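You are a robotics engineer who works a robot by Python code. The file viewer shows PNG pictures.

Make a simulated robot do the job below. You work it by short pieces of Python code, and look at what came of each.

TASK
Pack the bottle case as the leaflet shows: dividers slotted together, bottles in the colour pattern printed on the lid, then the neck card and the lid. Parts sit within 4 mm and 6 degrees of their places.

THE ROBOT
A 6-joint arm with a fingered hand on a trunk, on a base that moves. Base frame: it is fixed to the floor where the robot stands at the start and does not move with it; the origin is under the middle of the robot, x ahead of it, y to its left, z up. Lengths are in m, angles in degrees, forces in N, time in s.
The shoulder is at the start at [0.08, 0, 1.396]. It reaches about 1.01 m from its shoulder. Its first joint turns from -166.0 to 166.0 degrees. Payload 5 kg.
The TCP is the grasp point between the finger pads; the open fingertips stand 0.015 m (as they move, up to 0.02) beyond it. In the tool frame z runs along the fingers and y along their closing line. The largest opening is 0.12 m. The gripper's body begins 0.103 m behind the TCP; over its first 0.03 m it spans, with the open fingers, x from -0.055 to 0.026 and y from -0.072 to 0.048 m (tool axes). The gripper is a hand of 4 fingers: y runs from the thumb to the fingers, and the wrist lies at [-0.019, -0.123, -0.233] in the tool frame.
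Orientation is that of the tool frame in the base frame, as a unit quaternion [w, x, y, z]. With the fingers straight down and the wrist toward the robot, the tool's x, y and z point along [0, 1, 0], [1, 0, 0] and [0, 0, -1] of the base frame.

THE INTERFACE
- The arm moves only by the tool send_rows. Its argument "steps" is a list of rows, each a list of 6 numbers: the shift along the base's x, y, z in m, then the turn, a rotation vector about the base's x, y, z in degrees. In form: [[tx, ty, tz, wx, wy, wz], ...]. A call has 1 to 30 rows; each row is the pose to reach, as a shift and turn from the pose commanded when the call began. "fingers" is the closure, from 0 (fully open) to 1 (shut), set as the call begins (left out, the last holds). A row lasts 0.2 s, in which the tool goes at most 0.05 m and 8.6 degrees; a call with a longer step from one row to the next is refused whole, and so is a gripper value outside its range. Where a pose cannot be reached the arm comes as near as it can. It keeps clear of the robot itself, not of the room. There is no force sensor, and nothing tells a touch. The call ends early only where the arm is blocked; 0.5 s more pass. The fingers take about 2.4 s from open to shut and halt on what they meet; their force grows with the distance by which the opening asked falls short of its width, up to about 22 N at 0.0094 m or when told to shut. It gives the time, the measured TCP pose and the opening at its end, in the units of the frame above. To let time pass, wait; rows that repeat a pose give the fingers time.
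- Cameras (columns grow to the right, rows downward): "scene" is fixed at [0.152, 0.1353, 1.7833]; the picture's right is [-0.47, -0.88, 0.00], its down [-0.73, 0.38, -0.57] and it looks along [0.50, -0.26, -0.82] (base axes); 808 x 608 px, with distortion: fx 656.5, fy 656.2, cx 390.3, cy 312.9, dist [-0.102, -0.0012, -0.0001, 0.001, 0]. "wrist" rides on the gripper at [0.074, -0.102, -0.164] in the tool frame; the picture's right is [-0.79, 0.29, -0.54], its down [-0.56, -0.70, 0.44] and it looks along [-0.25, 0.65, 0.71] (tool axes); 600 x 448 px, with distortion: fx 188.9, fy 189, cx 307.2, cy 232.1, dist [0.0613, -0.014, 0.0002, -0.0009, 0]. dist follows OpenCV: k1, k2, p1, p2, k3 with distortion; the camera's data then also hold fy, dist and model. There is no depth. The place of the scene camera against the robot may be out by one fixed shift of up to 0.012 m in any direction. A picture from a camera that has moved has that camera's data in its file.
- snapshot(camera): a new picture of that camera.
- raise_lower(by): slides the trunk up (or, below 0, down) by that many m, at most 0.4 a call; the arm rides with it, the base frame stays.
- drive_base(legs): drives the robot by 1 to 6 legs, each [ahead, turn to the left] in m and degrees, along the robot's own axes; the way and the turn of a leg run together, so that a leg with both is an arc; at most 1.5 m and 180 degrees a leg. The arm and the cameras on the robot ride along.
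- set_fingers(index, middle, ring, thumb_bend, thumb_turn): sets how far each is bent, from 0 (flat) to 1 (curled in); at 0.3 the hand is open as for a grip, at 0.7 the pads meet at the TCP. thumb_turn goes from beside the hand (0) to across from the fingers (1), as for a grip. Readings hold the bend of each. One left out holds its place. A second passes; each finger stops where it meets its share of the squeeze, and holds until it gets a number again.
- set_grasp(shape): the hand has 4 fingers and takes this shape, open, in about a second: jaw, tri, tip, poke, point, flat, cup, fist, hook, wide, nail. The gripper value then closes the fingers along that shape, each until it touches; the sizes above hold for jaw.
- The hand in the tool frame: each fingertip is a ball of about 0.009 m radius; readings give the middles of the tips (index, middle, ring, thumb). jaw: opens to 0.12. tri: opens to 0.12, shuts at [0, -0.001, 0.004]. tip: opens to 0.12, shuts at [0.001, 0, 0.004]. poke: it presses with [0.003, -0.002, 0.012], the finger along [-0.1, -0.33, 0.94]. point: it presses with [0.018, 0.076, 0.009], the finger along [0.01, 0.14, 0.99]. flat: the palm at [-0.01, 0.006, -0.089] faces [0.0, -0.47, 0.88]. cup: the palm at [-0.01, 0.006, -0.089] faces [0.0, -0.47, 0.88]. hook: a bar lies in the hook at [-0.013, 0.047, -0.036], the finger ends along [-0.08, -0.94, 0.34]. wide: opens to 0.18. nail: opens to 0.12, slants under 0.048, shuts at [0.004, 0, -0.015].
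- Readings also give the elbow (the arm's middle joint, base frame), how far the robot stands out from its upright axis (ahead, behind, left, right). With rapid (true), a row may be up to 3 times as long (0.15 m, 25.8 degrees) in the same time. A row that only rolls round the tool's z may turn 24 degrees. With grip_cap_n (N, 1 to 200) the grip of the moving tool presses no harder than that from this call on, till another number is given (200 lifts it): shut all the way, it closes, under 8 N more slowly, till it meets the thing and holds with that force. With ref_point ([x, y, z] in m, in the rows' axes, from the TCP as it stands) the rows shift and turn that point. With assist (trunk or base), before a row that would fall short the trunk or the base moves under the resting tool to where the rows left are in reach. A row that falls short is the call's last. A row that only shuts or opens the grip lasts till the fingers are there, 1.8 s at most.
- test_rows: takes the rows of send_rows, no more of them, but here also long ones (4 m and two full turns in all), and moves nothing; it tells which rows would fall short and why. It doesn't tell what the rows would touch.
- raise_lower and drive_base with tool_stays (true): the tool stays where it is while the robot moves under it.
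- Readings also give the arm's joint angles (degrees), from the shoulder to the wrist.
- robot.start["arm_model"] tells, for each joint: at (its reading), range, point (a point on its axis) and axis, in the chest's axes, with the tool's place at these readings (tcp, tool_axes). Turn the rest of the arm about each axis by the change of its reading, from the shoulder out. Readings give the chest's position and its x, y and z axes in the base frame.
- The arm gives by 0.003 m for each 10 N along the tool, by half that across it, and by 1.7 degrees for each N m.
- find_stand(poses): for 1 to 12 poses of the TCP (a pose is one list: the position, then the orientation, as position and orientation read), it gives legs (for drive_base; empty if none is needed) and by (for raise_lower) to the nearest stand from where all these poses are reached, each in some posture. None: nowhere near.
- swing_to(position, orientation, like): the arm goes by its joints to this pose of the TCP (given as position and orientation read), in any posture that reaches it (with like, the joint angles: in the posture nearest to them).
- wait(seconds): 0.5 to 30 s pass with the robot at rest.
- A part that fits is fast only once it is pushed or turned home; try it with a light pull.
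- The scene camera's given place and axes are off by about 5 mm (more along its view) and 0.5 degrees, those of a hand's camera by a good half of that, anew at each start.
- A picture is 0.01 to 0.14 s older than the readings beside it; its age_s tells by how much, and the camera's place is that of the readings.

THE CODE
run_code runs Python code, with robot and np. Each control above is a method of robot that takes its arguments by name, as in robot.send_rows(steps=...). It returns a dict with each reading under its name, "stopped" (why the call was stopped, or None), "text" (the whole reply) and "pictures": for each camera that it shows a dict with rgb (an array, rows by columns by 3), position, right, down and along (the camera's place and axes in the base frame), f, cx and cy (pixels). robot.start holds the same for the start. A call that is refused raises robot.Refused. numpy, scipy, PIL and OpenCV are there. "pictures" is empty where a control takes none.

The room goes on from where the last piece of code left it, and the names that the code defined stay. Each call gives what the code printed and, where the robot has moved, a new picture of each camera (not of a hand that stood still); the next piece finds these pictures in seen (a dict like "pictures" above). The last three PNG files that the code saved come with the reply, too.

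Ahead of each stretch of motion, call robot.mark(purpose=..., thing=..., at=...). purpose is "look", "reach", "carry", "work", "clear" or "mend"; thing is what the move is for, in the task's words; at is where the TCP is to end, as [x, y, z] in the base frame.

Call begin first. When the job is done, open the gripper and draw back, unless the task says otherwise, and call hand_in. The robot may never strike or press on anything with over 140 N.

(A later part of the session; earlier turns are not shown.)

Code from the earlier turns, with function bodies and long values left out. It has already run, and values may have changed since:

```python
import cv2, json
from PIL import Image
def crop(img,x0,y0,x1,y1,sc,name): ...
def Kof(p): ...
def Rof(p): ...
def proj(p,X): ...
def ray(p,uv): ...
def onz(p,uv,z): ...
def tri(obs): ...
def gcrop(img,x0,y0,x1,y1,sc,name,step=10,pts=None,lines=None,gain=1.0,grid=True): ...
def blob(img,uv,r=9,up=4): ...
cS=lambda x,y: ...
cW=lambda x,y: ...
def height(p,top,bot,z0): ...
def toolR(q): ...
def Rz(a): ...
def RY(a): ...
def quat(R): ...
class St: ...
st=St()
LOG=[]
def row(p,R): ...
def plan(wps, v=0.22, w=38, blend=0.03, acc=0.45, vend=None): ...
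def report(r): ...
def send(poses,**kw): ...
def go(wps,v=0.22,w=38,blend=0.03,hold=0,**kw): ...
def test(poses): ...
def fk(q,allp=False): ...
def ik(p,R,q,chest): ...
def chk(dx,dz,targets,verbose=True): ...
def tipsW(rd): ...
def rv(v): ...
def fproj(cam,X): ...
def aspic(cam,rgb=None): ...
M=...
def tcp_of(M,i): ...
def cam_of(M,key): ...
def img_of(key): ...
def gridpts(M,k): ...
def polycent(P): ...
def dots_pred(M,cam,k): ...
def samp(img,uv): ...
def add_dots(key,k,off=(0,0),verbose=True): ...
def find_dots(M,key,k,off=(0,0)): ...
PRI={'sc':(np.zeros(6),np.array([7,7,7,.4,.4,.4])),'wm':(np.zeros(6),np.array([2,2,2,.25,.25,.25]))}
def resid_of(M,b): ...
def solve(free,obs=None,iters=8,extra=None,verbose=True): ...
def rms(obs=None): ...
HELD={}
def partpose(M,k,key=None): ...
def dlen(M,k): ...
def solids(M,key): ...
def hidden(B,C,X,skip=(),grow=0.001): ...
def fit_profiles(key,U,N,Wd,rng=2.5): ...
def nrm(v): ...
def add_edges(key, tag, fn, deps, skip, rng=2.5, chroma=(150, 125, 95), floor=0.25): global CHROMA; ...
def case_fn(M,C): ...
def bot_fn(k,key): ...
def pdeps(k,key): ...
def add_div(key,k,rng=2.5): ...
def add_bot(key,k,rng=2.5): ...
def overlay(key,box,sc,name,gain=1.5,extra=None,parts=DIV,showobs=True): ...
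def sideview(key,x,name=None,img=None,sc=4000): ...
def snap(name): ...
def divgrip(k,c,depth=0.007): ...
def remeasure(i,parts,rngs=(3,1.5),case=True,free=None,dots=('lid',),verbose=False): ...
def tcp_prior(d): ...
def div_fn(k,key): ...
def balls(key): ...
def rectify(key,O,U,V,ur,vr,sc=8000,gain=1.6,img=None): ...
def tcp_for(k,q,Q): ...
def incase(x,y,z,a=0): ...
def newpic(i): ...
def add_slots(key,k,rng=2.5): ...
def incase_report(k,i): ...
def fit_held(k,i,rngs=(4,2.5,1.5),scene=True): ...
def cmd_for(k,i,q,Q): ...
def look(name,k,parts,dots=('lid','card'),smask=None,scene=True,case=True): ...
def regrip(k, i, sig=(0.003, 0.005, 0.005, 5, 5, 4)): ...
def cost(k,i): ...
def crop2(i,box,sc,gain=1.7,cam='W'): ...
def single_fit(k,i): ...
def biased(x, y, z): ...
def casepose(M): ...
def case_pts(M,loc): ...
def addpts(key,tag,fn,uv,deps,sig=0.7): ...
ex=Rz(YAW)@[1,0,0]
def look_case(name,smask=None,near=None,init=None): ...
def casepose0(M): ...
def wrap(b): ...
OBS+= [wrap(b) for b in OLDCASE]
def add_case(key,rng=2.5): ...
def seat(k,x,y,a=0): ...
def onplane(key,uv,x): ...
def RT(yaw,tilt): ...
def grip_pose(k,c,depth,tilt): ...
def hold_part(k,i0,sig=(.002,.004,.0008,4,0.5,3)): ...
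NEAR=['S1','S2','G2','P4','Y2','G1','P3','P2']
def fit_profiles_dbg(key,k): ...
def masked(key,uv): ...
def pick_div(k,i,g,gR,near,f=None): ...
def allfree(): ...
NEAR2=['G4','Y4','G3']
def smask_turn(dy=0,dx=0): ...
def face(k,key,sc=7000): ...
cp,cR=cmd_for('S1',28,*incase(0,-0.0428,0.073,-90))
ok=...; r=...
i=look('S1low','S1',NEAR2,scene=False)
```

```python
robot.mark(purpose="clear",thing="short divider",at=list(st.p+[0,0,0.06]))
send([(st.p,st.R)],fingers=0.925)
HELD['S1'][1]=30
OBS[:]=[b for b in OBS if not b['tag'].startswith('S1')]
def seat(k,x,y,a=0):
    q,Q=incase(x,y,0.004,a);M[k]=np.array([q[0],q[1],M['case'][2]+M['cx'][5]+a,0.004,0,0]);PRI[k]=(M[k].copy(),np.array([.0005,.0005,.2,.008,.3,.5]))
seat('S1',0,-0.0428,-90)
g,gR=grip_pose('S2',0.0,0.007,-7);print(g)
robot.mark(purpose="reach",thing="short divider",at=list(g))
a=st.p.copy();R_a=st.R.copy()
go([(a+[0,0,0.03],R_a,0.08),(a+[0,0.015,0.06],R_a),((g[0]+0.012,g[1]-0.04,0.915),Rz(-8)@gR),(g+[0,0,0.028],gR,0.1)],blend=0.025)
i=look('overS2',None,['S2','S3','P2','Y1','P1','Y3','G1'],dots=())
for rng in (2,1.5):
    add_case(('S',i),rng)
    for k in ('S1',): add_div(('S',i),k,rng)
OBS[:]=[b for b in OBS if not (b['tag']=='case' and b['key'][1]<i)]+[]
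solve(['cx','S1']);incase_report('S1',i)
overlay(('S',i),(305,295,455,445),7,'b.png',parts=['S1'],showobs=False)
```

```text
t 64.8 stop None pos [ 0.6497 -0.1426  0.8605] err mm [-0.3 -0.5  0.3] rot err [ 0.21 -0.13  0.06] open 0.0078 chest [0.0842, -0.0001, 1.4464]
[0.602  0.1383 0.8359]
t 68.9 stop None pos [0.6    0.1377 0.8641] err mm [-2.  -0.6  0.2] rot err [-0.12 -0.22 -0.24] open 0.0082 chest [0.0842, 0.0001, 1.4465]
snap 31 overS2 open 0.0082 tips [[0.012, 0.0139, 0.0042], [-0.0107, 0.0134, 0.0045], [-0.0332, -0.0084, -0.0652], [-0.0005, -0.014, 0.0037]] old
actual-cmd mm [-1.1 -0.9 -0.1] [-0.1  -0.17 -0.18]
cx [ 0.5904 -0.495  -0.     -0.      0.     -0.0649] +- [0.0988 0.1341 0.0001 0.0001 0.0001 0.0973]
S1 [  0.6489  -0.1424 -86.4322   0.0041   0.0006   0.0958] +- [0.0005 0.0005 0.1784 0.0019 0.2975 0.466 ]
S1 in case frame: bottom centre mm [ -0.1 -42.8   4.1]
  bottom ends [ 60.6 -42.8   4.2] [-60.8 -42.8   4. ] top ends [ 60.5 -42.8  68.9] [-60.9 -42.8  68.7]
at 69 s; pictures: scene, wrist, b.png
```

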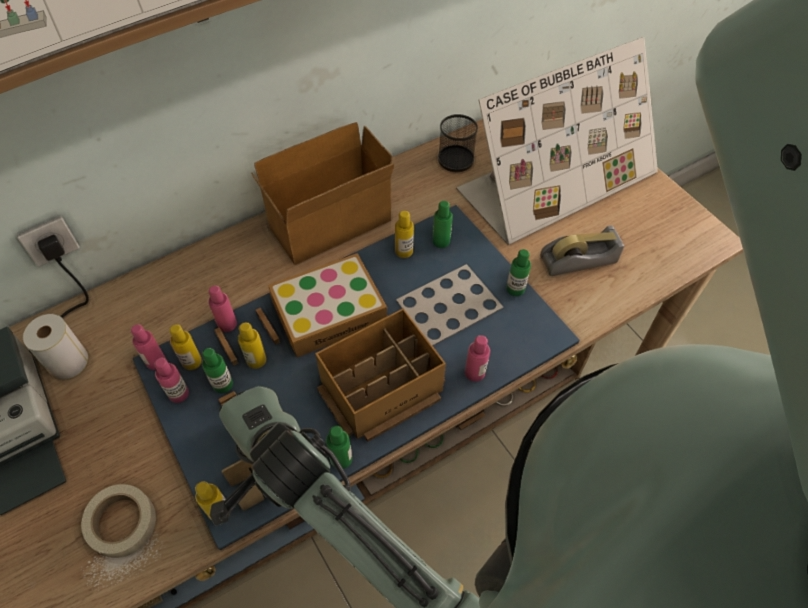

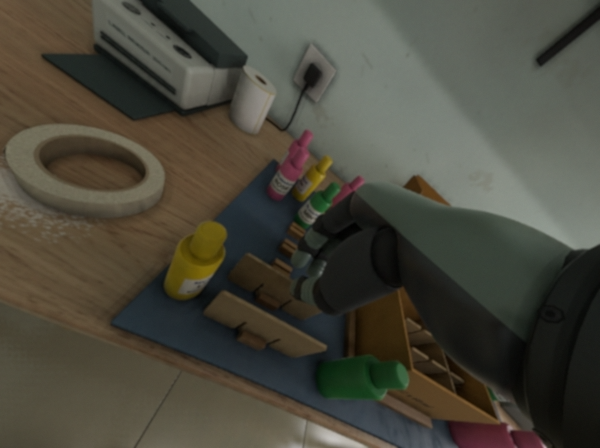

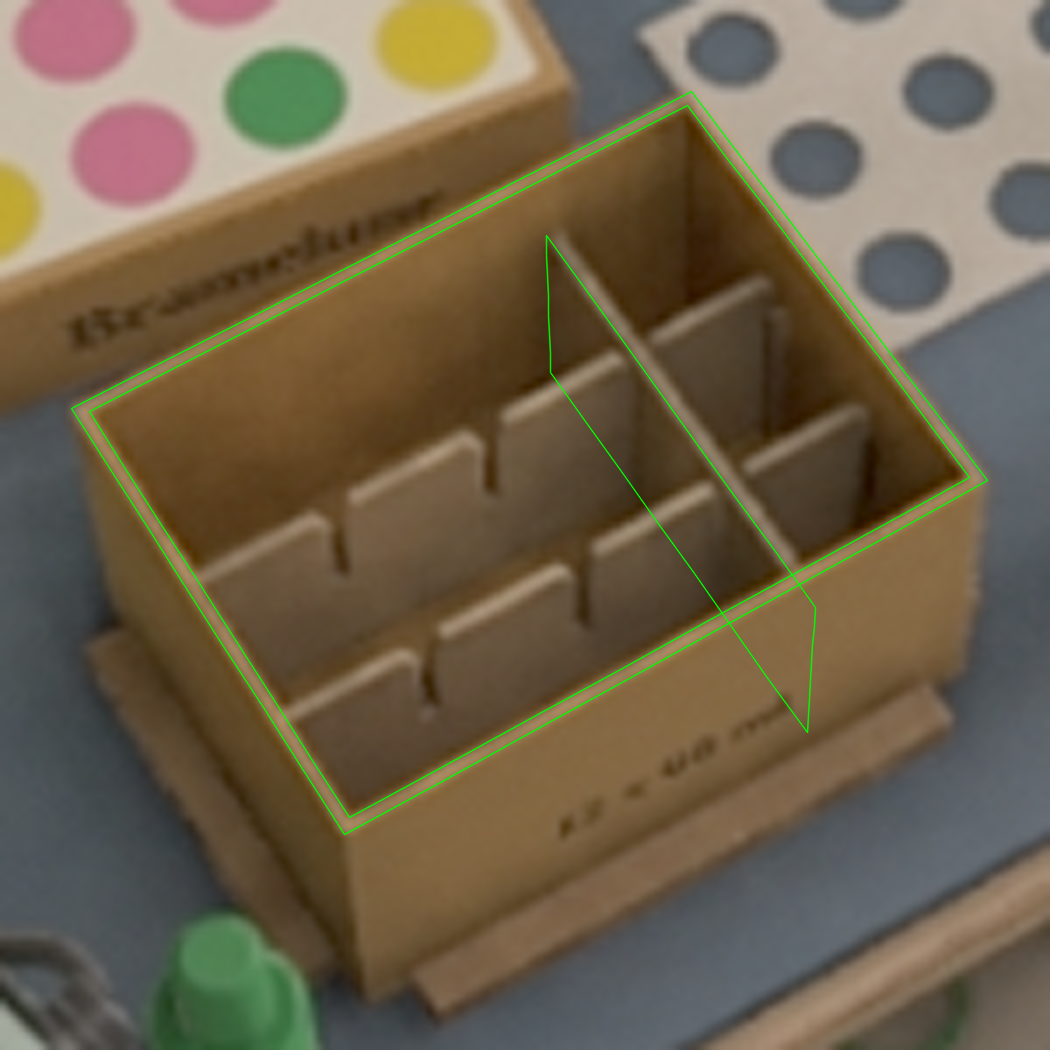

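```python
i=pick_div('S2',31,g,gR,['S3','P2','Y1','P1','Y3','G1'],f=0.87)
def carry_short(k,i,y):
    hold_part(k,i)
    tp,tR=tcp_for(k,*incase(0,y,0.092+0.008,-90));print(tp)
    robot.mark(purpose="carry",thing="short divider",at=list(tp-[0,0,0.08]))
    a=st.p.copy();R_a=st.R.copy()
    go([(a+[0,0,0.03],R_a,0.07),(a+[0.005,0,0.08],R_a),((0.63,0.07,tp[2]+0.02),Rz(-32)@R_a),((tp[0],tp[1],tp[2]+0.014),tR),(tp,tR,0.06)],blend=0.025)
    j=look(k+'hover',None,NEAR2)
    return j
assert st.last['opening']<0.004
j=carry_short('S2',i,-0.001)
fit_held('S2',j,scene=False)
overlay(('W',j),(200,210,370,380),7,'a.png',parts=['S2'])
overlay(('S',j),(345,305,455,405),10,'b.png',parts=['S2'],showobs=False)
```

```text
t 70.3 stop None pos [0.603  0.1387 0.8361] err mm [-0.2 -0.5  0.2] rot err [-0.12 -0.22 -0.24] open 0.0143 chest [0.0841, -0.0001, 1.4465]
t 71.4 stop None pos [0.6028 0.1381 0.8356] err mm [-0.4 -1.1 -0.3] rot err [-0.04 -0.14 -0.23] open 0.0 chest [0.0842, -0.0001, 1.4464]
snap 32 gripS2 open 0.0 tips [[0.0102, 0.0086, 0.0046], [-0.0105, 0.0083, 0.0055], [-0.0331, -0.0085, -0.0679], [0.0, -0.0083, 0.0032]] old
actual-cmd mm [ 0.  -0.8 -0.7] [-0.03 -0.17 -0.21]
S2 in tool [ 0.0006 -0.0092  0.0585]
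S2 32 dx dy yaw dz lean pitch [-0.82 -0.25 -1.33  0.78  1.91 -0.39] [0.9  0.69 0.62 1.58 0.66 0.92] [21, 5]
[ 0.6459 -0.1024  0.9352]
t 75.3 stop None pos [ 0.6456 -0.1041  0.9352] err mm [-0.3 -1.7 -0. ] rot err [ 0.08  0.06 -0.16] open 0.0 chest [0.0843, -0.0, 1.4464]
snap 33 S2hover open 0.0 tips [[0.0102, 0.0086, 0.0046], [-0.01, 0.0077, 0.0052], [-0.0334, -0.0052, -0.0771], [0.0, -0.0083, 0.0032]] old
actual-cmd mm [-0.8 -0.2 -0.1] [ 0.1   0.12 -0.13]
hS2 [ 0.0008 -0.0096  0.0585  2.8622  0.0812  1.7082] +- [0.0004 0.0003 0.0007 0.3712 0.4338 0.2773]
('t', 33) [ 0.0058  1.2264  0.1157 -0.002   0.0915  0.0023] +- [0.1272 0.0805 0.1842 0.0351 0.0502 0.0191]
('W', 33) S2 23 mean 0.00 rms 0.27
('W', 33) S2slots 4 mean -0.10 rms 0.09
S2 in case frame: bottom centre mm [-0.7 -0.6 99.8]
  bottom ends [ 59.9  -2.6 100. ] [-61.4   1.3  99.6] top ends [ 59.6  -5.9 164.5] [-61.7  -2.1 164.2]
at 75 s; pictures: scene, wrist, a.png, b.png
```

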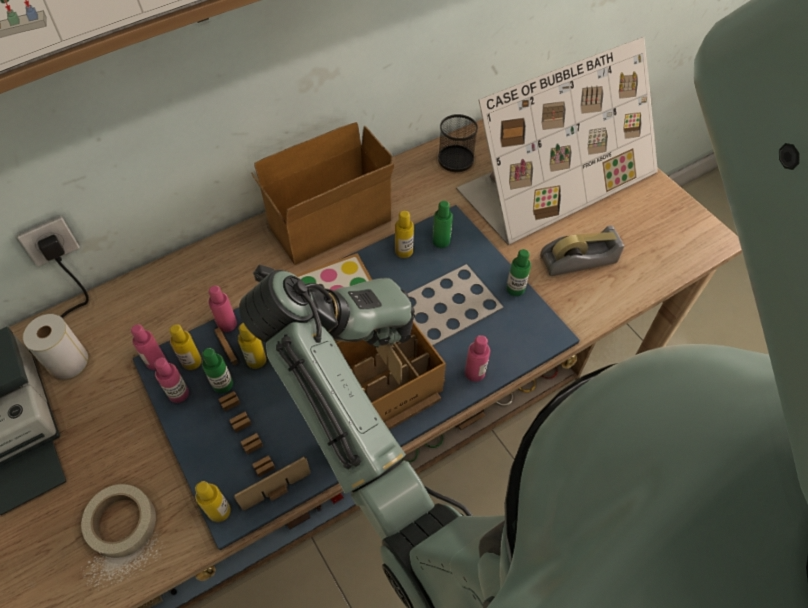

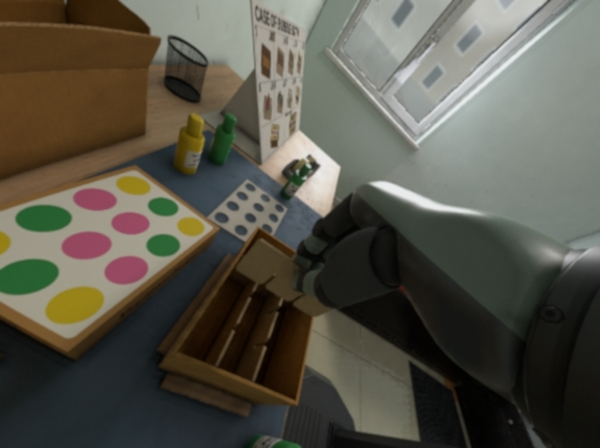

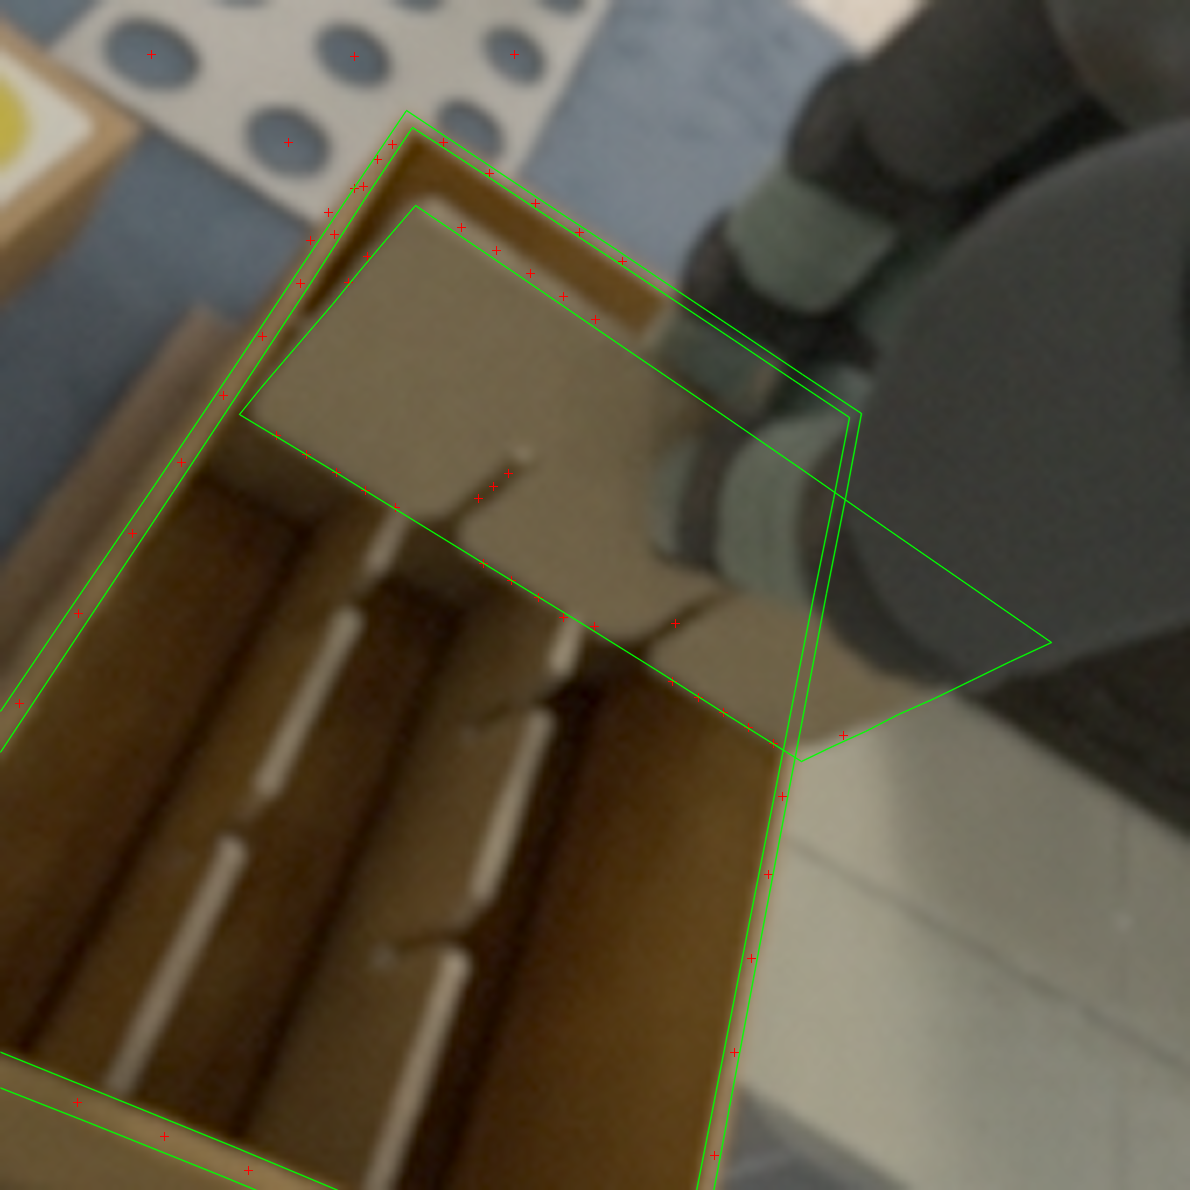

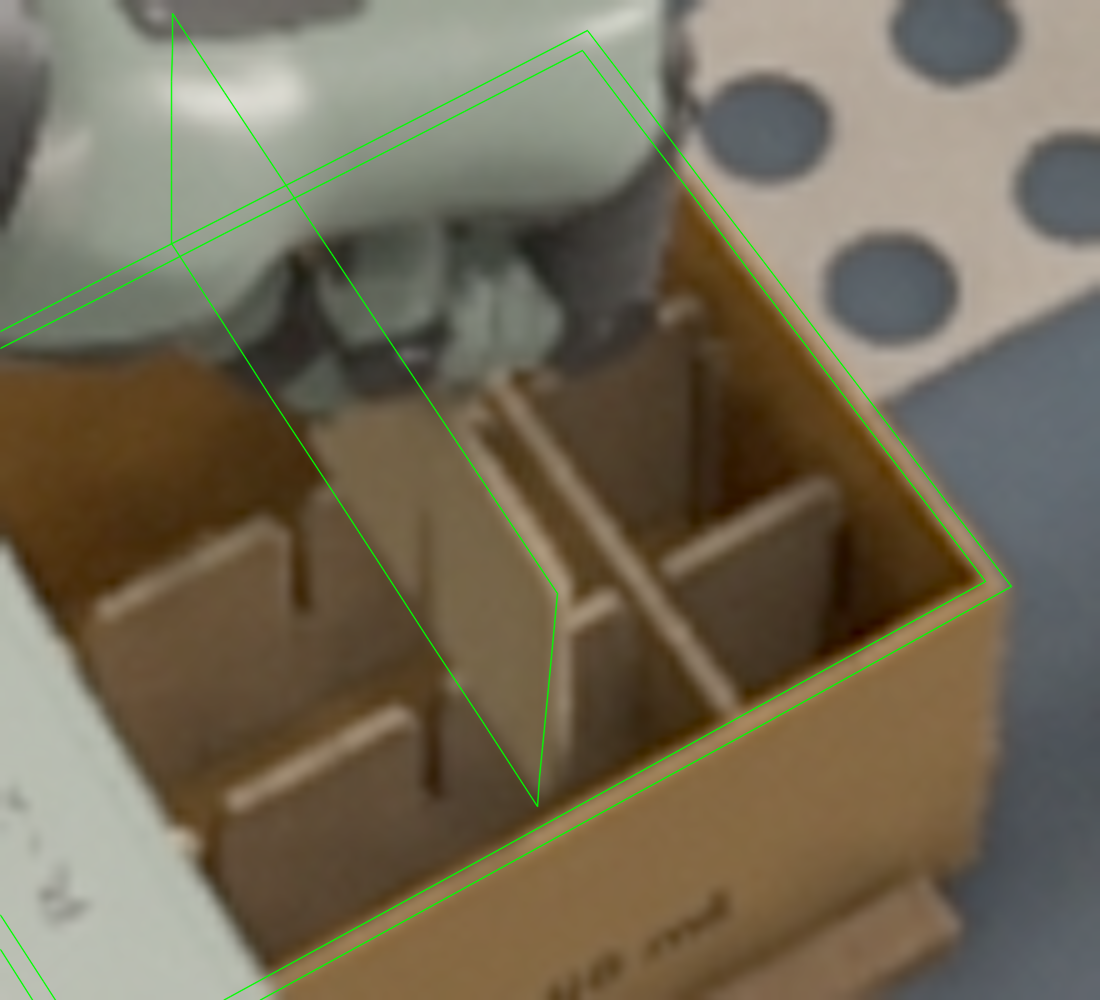

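```python
import inspect
print(st.p, st.R, j, len(LOG))
print(HELD.keys(), NEAR, NEAR2)
cp,cR=cmd_for('S2',33,*incase(0,-0.001,0.073,-90))
print(cp,cR)
```

```text
[ 0.6459 -0.1024  0.9352] [[ 0.9983  0.0584  0.0068]
 [ 0.0588 -0.9902 -0.127 ]
 [-0.0006  0.1272 -0.9919]] 33 34
dict_keys(['L2', 'L1', 'S1', 'S2']) ['S1', 'S2', 'G2', 'P4', 'Y2', 'G1', 'P3', 'P2'] ['G4', 'Y4', 'G3']
[ 0.6467 -0.0996  0.9085] [[ 0.9959  0.0897  0.0114]
 [ 0.0903 -0.9799 -0.1779]
 [-0.0048  0.1782 -0.984 ]]
at 75 s; pictures: none, as the robot has not moved
```

```python
cp1,cR1=cmd_for('S2',33,*incase(0,-0.001,0.093,-90))
cp,cR=cmd_for('S2',33,*incase(0,-0.001,0.073,-90))
r=go([(cp1,cR1,0.04),(cp,cR,0.05)],blend=0.004)
regrip('S2',33,sig=(.001,.003,.0008,2,0.5,3))
j=look('S2low','S2',NEAR2,scene=False)
overlay(('W',j),(150,60,450,330),4,'a.png',parts=['S2','S1','L1','L2'])
```

```text
t 76.8 stop None pos [ 0.6463 -0.0991  0.9079] err mm [-0.4  0.5 -0.6] rot err [-0.06  0.06 -0.15] open 0.0 chest [0.0843, -0.0001, 1.4465]
snap 34 S2low open 0.0 tips [[0.0102, 0.0086, 0.0046], [-0.01, 0.0077, 0.0052], [-0.0334, -0.0052, -0.0771], [0.0, -0.0083, 0.0032]] old
actual-cmd mm [-0.2 -0.2 -0.3] [-0.08  0.04 -0.11]
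hS2 [ 0.0007 -0.0095  0.0585  2.9182  0.0005  1.5716] +- [0.0004 0.0003 0.0008 0.3665 0.4622 0.318 ]
('t', 34) [ 0.3286 -0.0237  0.0728 -0.0325  0.0596  0.0036] +- [0.1049 0.0647 0.1599 0.0314 0.0467 0.0187]
('W', 34) S2 20 mean 0.01 rms 0.28
('W', 34) S2slots 5 mean -0.03 rms 0.12
S2 in case frame: bottom centre mm [ 0.5 -1.3 72.9]
  bottom ends [61.2 -1.1 72.8] [-60.1  -1.4  72.9] top ends [ 61.3  -1.  137.5] [-60.1  -1.3 137.6]
at 77 s; pictures: scene, wrist, a.png
```

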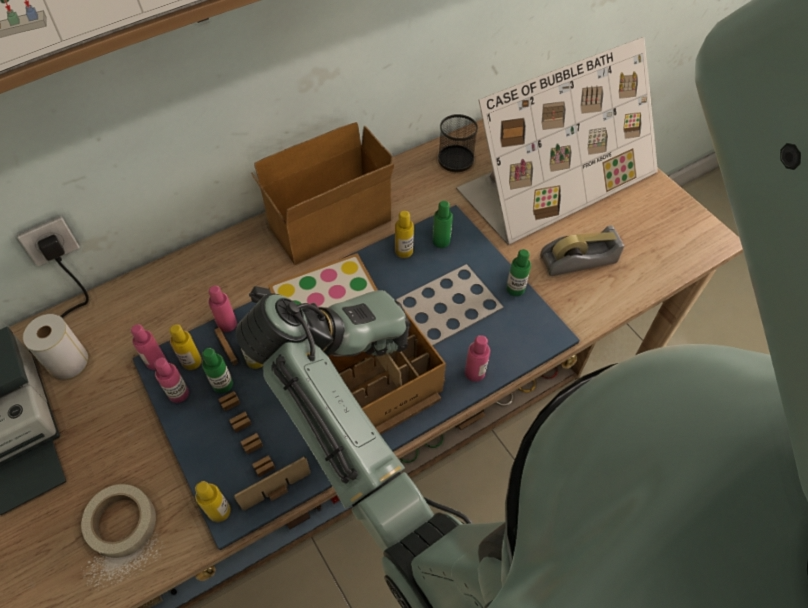

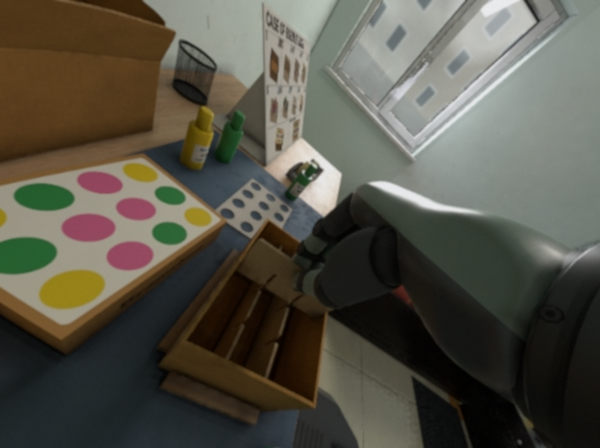

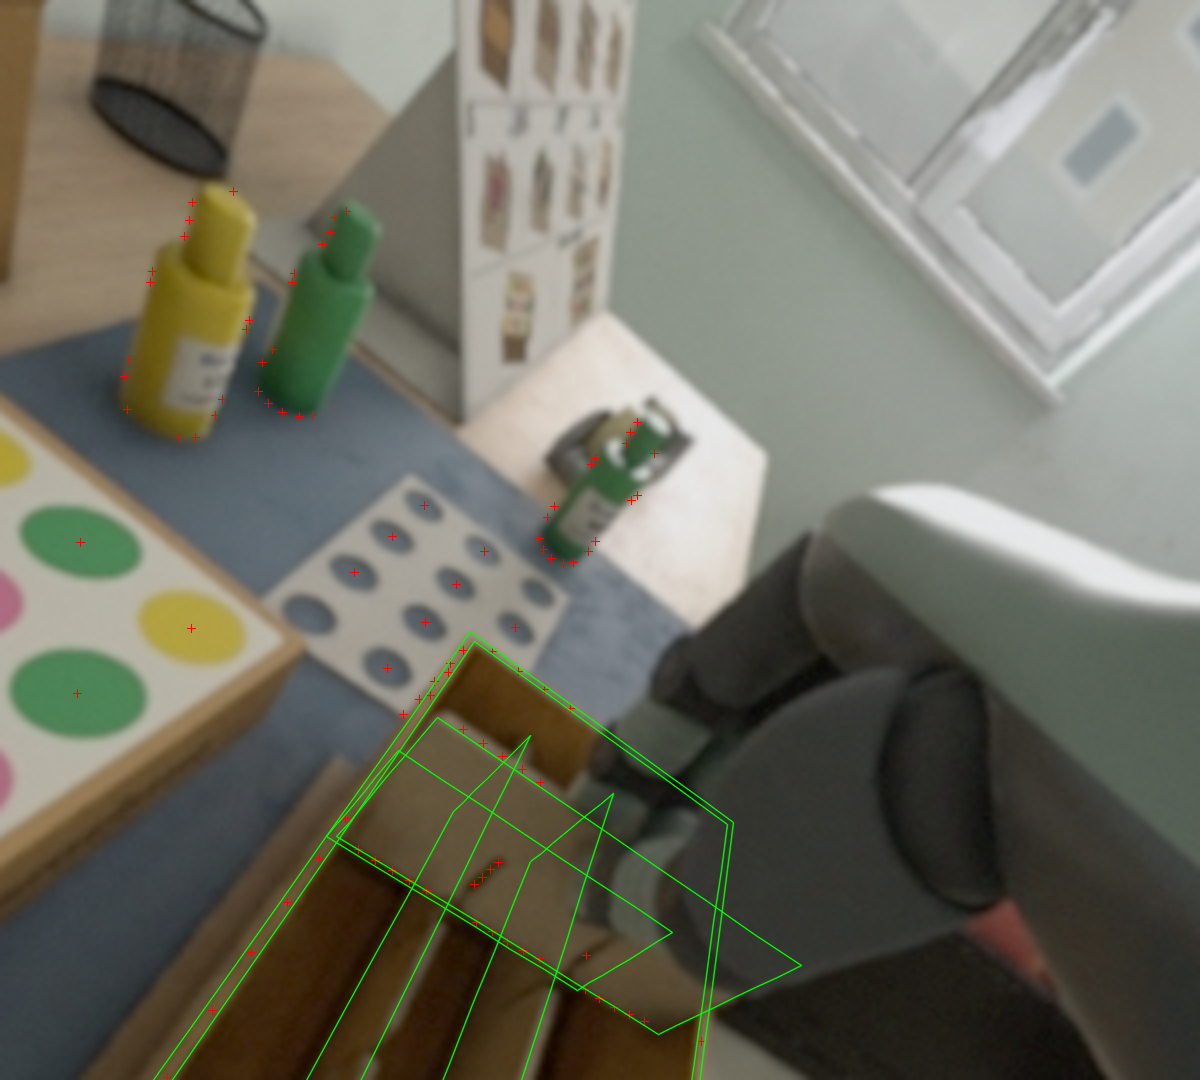

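```python
robot.mark(purpose="work",thing="short divider",at=list(st.p-[0,0,0.054]))
r=go([(st.p+[0,0.0002,-0.014],st.R)],v=0.018)
dz=r['position'][2]-st.p[2];print(dz)
if dz<0.0018:
    r=go([(st.p+[0,0,-0.039],st.R)],v=0.03)
    print(r['position'][2]-st.p[2])
j=look('S2in',None,NEAR2,case=False)
overlay(('W',j),(150,60,450,330),4,'a.png',parts=['S2'],showobs=False)
```

```text
t 77.9 stop None pos [ 0.6461 -0.0997  0.8946] err mm [-0.6 -0.3  0.1] rot err [-0.06  0.06 -0.15] open 0.0 chest [0.0841, -0.0001, 1.4464]
0.00012040000088475722
t 79.7 stop None pos [ 0.645  -0.0984  0.854 ] err mm [-1.7  1.  -1.5] rot err [ 0.06 -0.05 -0.14] open 0.0 chest [0.0841, 0.0002, 1.4465]
-0.0014795999991151776
snap 35 S2in open 0.0 tips [[0.0106, 0.0081, 0.0048], [-0.01, 0.0077, 0.0052], [-0.0334, -0.0052, -0.0771], [0.0, -0.0083, 0.0032]] old
actual-cmd mm [-1.   0.1  0.3] [ 0.02 -0.05 -0.11]
at 80 s; pictures: scene, wrist, a.png
```

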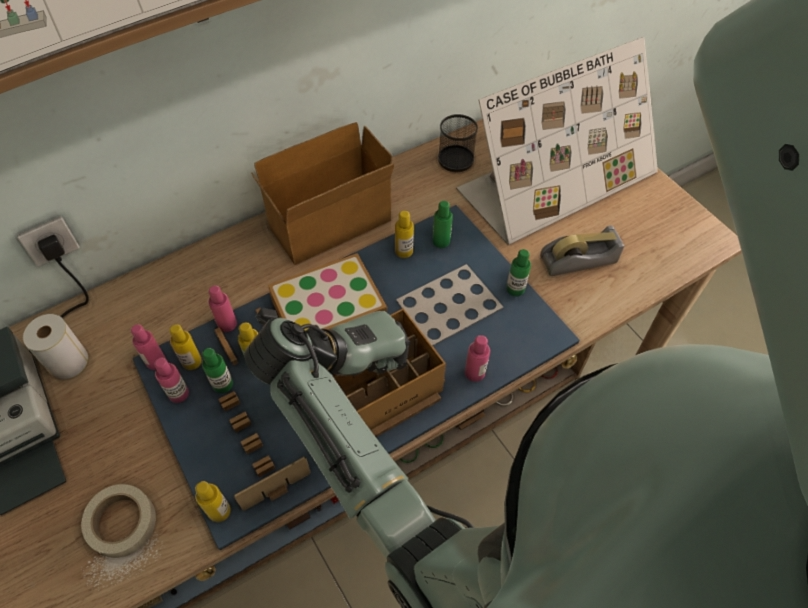

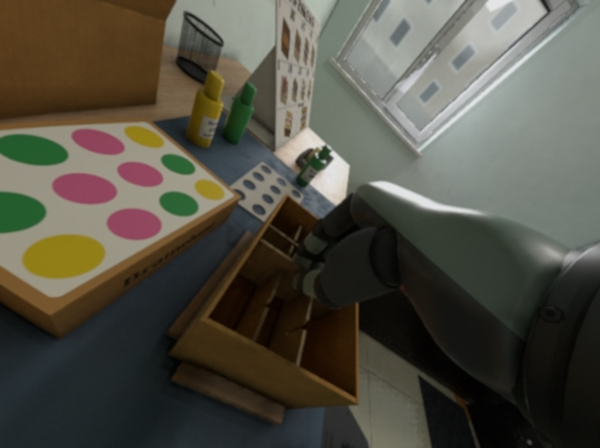

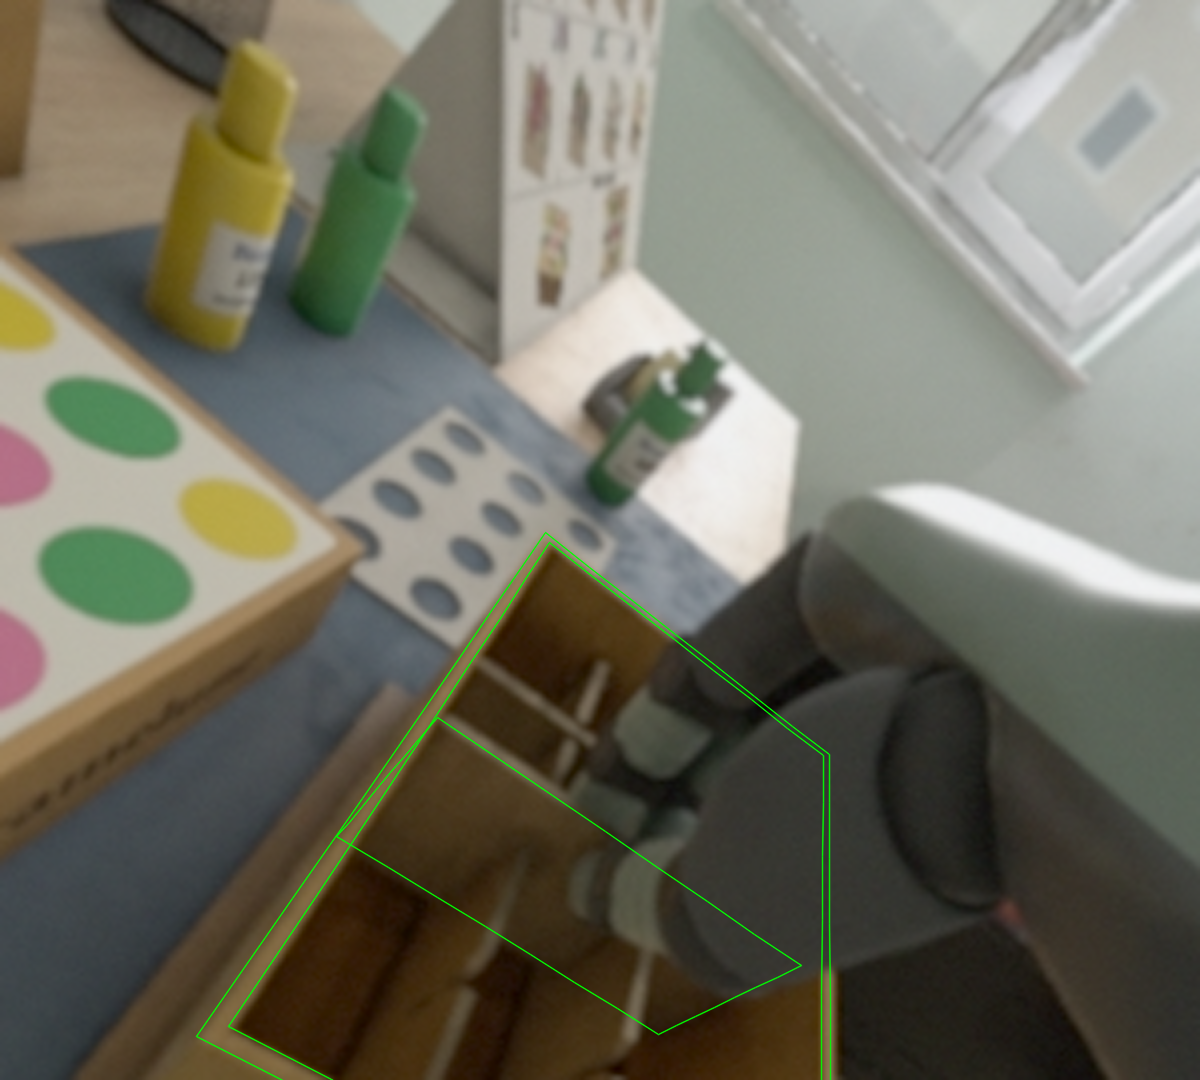

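```python
robot.mark(purpose="clear",thing="short divider",at=list(st.p+[0,0,0.06]))
r=send([(st.p,st.R)],fingers=0.925)
HELD['S2'][1]=len(LOG)-1
OBS[:]=[b for b in OBS if not (b['tag'].startswith('S2'))]
seat('S2',0,-0.001,-90)
print(M['S3'],M['G2'],M['Y3'])
g,gR=grip_pose('S3',0.0,0.007,-7)
a=st.p.copy();R_a=st.R.copy()
r=go([(a+[0,0,0.035],R_a,0.09)])
robot.mark(purpose="reach",thing="short divider",at=list(g))
r=go([(a+[0,0.003,0.075],R_a),((0.60,0.03,0.965),Rz(50)@R_a),(g+[0,0,0.06],gR),(g+[0,0,0.028],gR,0.08)],blend=0.025,fingers=0.87)
print(g)
NEAR=['S3','G2','P4','Y2','G1','P3','P2']
i=look('S3hover',None,NEAR,case=False)
overlay(('W',i),(150,100,450,370),4,'a.png',parts=['S3','G2','Y3'])
overlay(('S',i),(305,295,455,445),6,'b.png',parts=['S1','S2','L1','L2'],showobs=False)
gcrop(LOG[i]['S']['rgb'],305,295,455,445,6,'c.png',gain=1.6,grid=False)
```

```text
t 81.2 stop None pos [ 0.6447 -0.0997  0.8549] err mm [-2.  -0.3 -0.6] rot err [-0.06  0.06 -0.15] open 0.0093 chest [0.0842, -0.0001, 1.4464]
[0.5555 0.1358 3.5531 0.     0.1039 0.    ] [0.5566 0.0211] [0.5673 0.2301]
t 82.2 stop None pos [ 0.6466 -0.1008  0.8912] err mm [-0.1 -1.4  0.7] rot err [-0.06  0.06 -0.15] open 0.009 chest [0.0842, -0.0001, 1.4464]
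t 86.0 stop None pos [0.5562 0.1348 0.8621] err mm [ 0.  -0.6 -1.8] rot err [-0.13  0.1  -0.23] open 0.0142 chest [0.0843, -0.0001, 1.4465]
[0.5562 0.1354 0.8359]
snap 36 S3hover open 0.0142 tips [[0.0121, 0.0173, 0.0053], [-0.0114, 0.017, 0.0039], [-0.0323, -0.0088, -0.0649], [0.0004, -0.018, 0.0034]] old
actual-cmd mm [ 0.  -0.3 -0.5] [-0.18  0.02 -0.21]
at 86 s; pictures: scene, wrist, a.png, b.png, c.png
```

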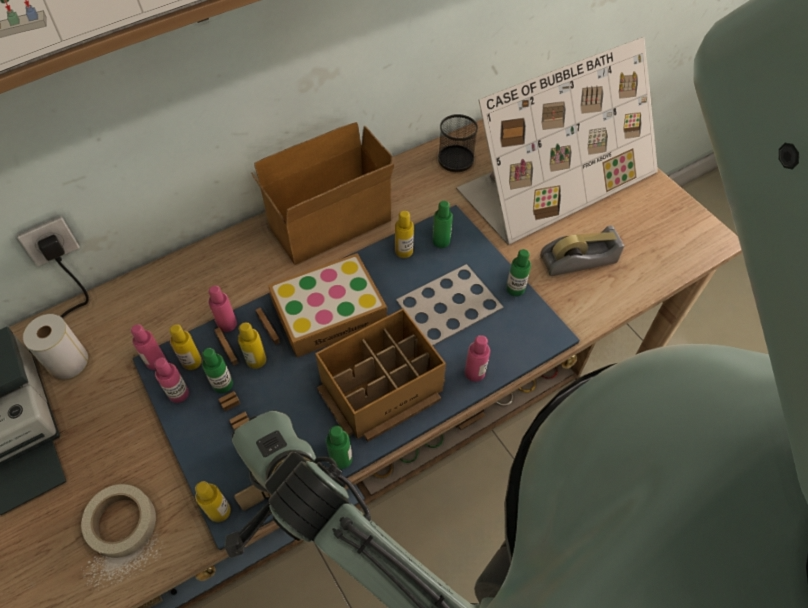

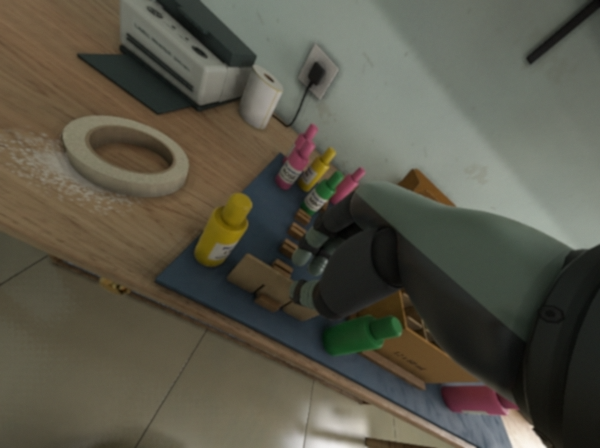

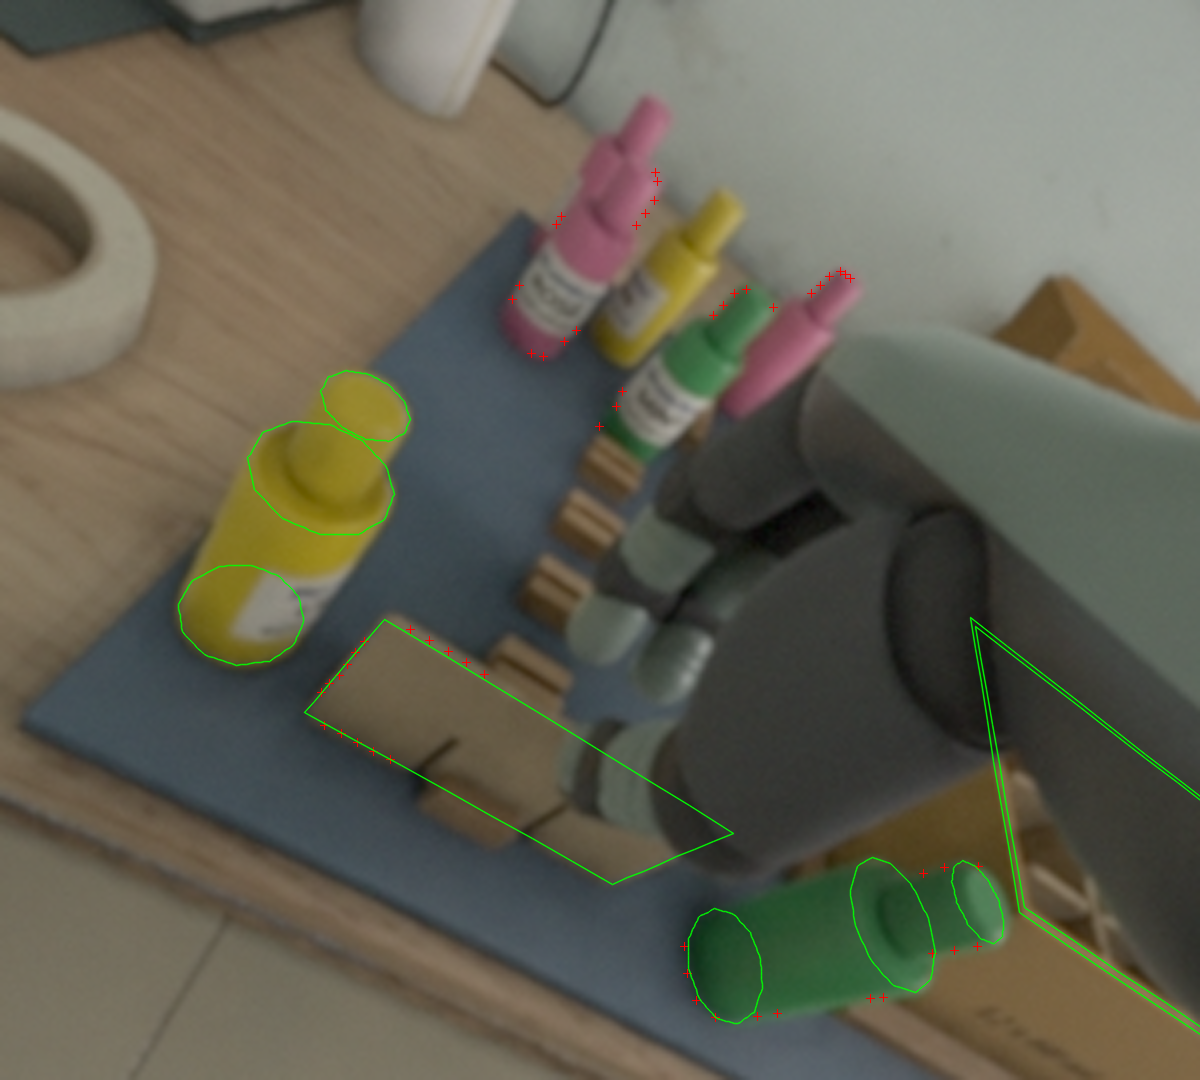

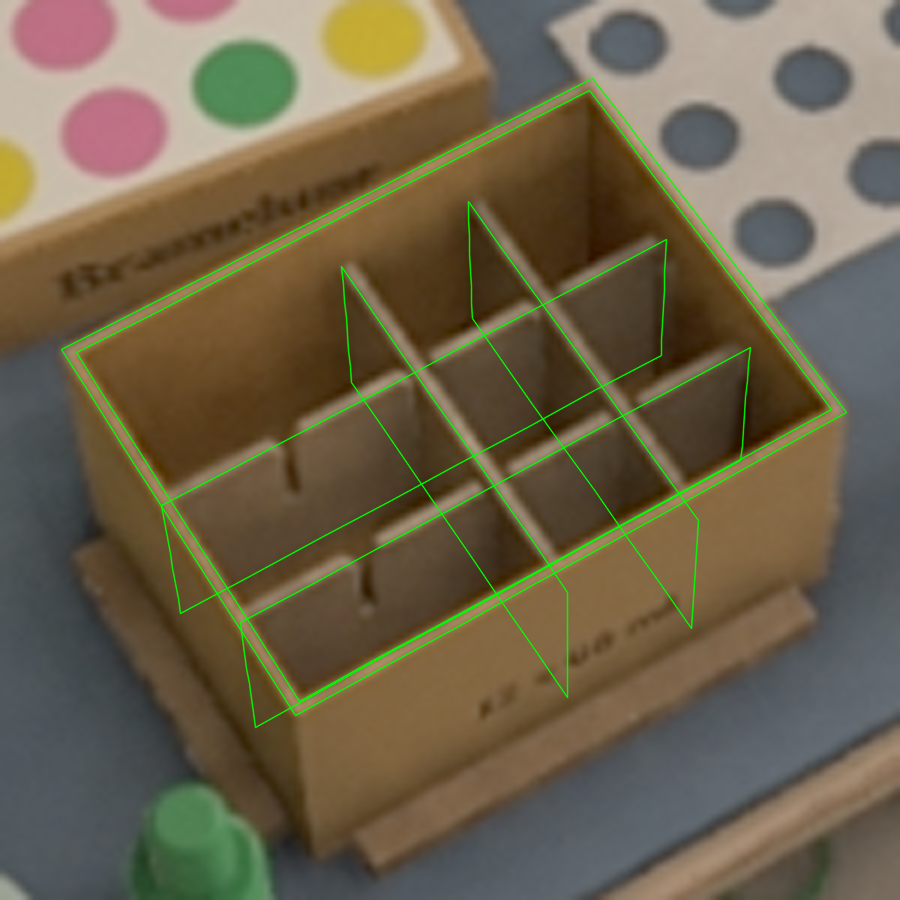

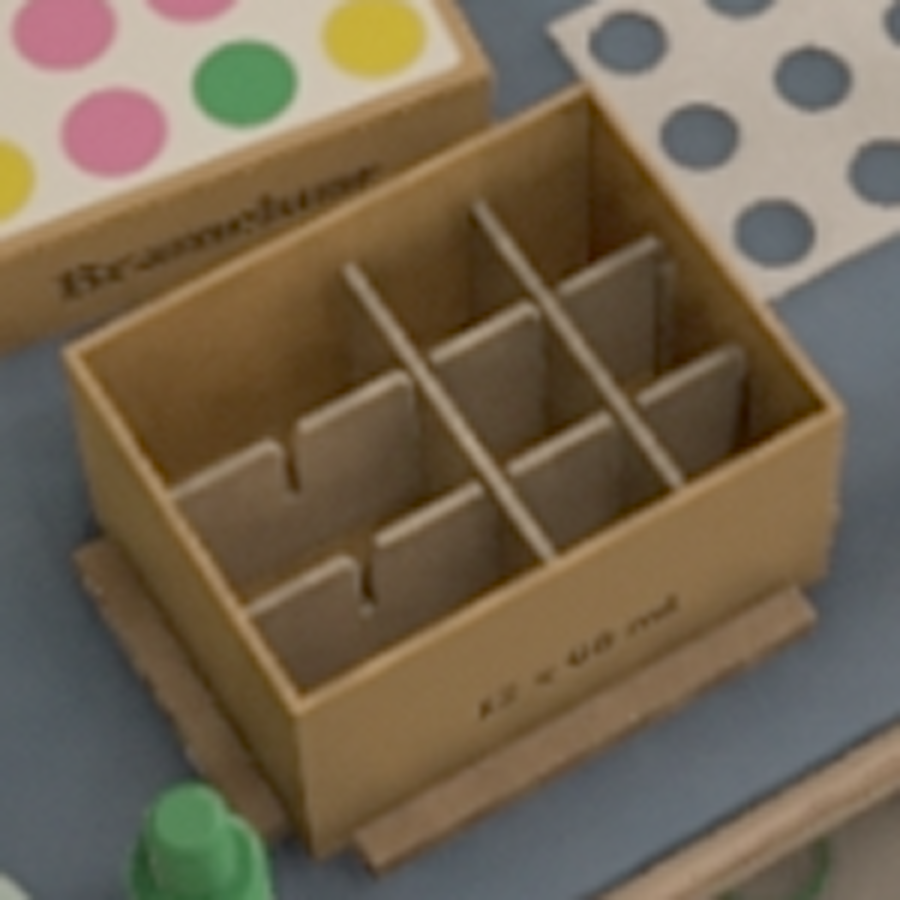

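```python
i2=pick_div('S3',i,g,gR,NEAR+['Y3'])
overlay(('W',i2),(150,100,450,370),4,'a.png',parts=['S3','G2','Y3'])
```

```text
t 87.1 stop None pos [0.5547 0.1358 0.8353] err mm [-1.5  0.2 -0.8] rot err [-0.13  0.1  -0.23] open 0.0142 chest [0.0842, -0.0001, 1.4465]
t 88.2 stop None pos [0.5549 0.1359 0.8352] err mm [-1.3  0.3 -0.9] rot err [-0.13  0.1  -0.23] open 0.0002 chest [0.0842, -0.0, 1.4464]
snap 37 gripS3 open 0.0002 tips [[0.0105, 0.0067, 0.0053], [-0.0109, 0.0077, 0.0034], [-0.0332, -0.0086, -0.068], [-0.0001, -0.0082, 0.0035]] old
actual-cmd mm [-0.8 -0.1 -1. ] [-0.11  0.08 -0.22]
S3 in tool [ 0.0005 -0.007   0.0587]
S3 37 dx dy yaw dz lean pitch [-1.57 -0.06  0.8   2.85 -0.43 -0.41] [0.88 0.58 0.57 1.56 0.55 0.84] [19, 4]
at 88 s; pictures: scene, wrist, a.png
```

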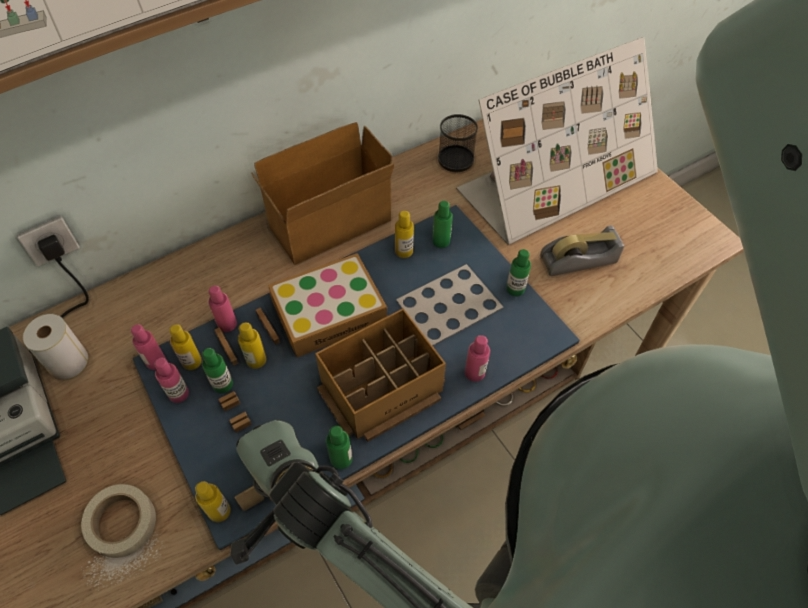

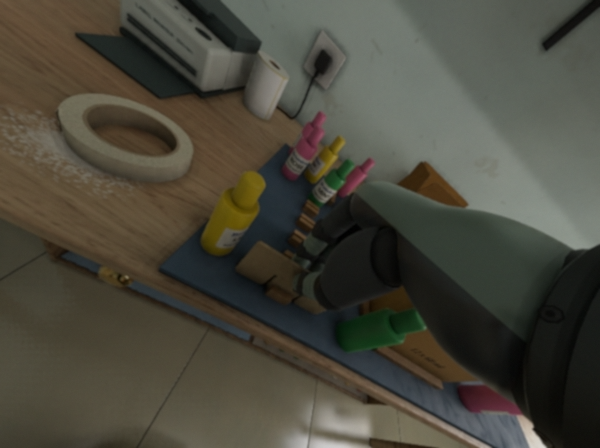

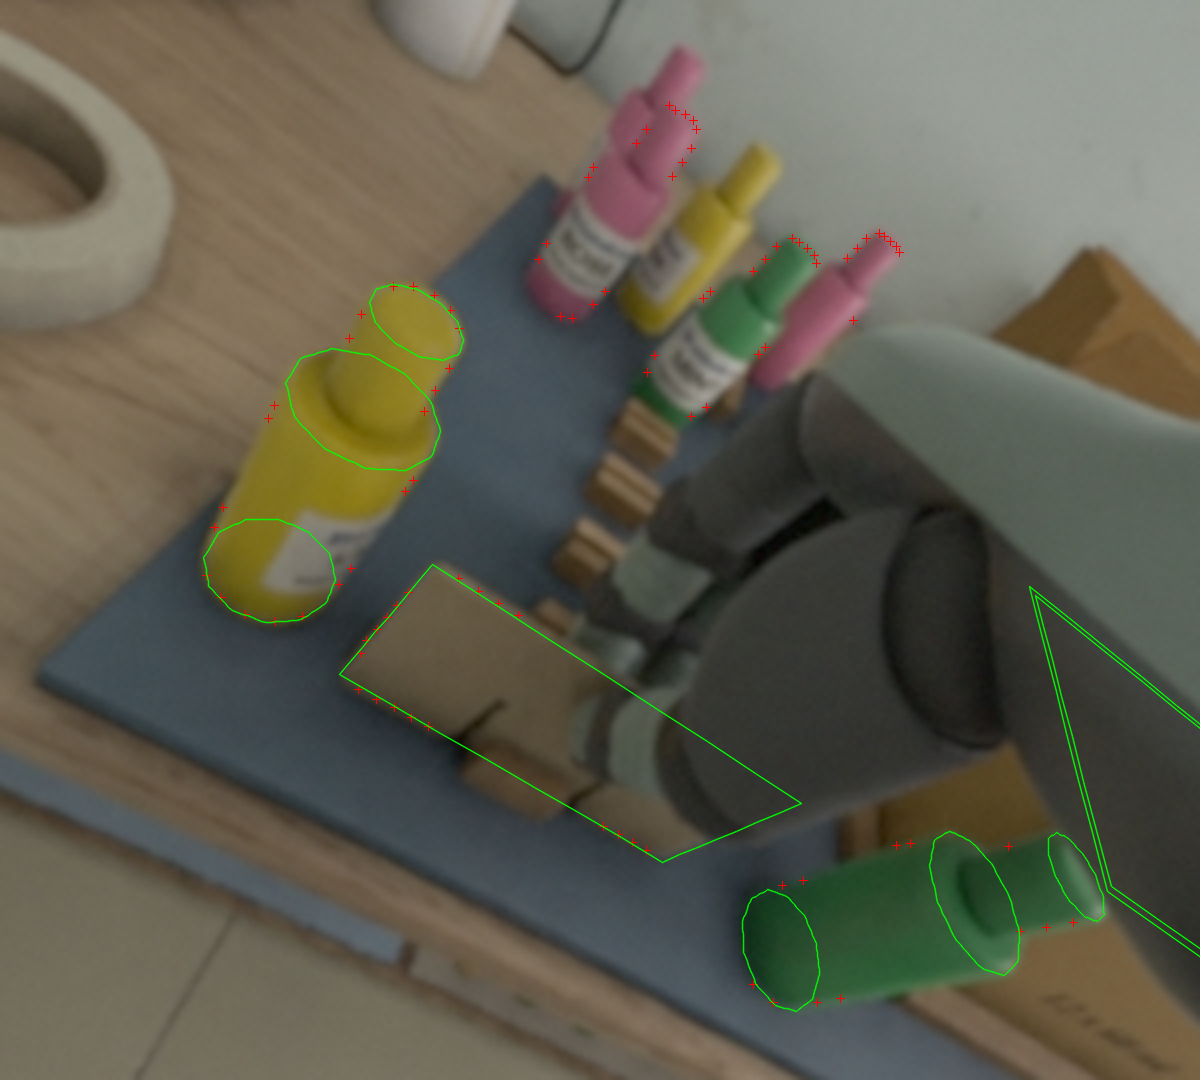

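```python
k='S3';hold_part(k,i2)
tp,tR=tcp_for(k,*incase(0,0.041,0.092+0.008,-90));print(tp)
robot.mark(purpose="carry",thing="short divider",at=list(tp-[0,0,0.08]))
a=st.p.copy();R_a=st.R.copy()
r=go([(a+[0,0,0.03],R_a,0.07),(a+[0.008,0,0.095],R_a),((0.63,0.07,tp[2]+0.024),Rz(-35)@R_a),((tp[0],tp[1],tp[2]+0.014),tR),(tp,tR,0.06)],blend=0.025)
j=look('S3hover',None,NEAR2)
regrip('S3',j,sig=(.002,.004,.0008,4,0.5,3))
fit_held('S3',j,rngs=(4,2.5,1.5),scene=False)
overlay(('W',j),(150,100,450,370),4,'a.png',parts=['S3'])
```

```text
[ 0.6434 -0.0585  0.9352]
t 92.4 stop None pos [ 0.6442 -0.0598  0.9349] err mm [ 0.8 -1.3 -0.3] rot err [0.25 0.22 0.06] open 0.0002 chest [0.0843, -0.0002, 1.4465]
snap 38 S3hover open 0.0002 tips [[0.0105, 0.0067, 0.0053], [-0.0109, 0.0077, 0.0034], [-0.0323, -0.0064, -0.078], [-0.0004, -0.0081, 0.0028]] old
actual-cmd mm [ 0.2 -1.  -0.3] [0.11 0.2  0.05]
hS3 [-0.0005 -0.008   0.0586  3.9544  0.1351 -1.5126] +- [0.0004 0.0004 0.0008 0.4139 0.4888 0.3149]
('t', 38) [-0.7004  0.2892  0.443  -0.0802  0.037  -0.0866] +- [0.138  0.0888 0.2042 0.0339 0.049  0.0214]
('W', 38) S3 19 mean -0.01 rms 0.29
('W', 38) S3slots 4 mean 0.02 rms 0.35
S3 in case frame: bottom centre mm [-1.  41.1 99.7]
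  bottom ends [59.6 42.8 99.5] [-61.7  39.4  99.9] top ends [ 59.9  38.2 164. ] [-61.4  34.8 164.4]
at 92 s; pictures: scene, wrist, a.png
```

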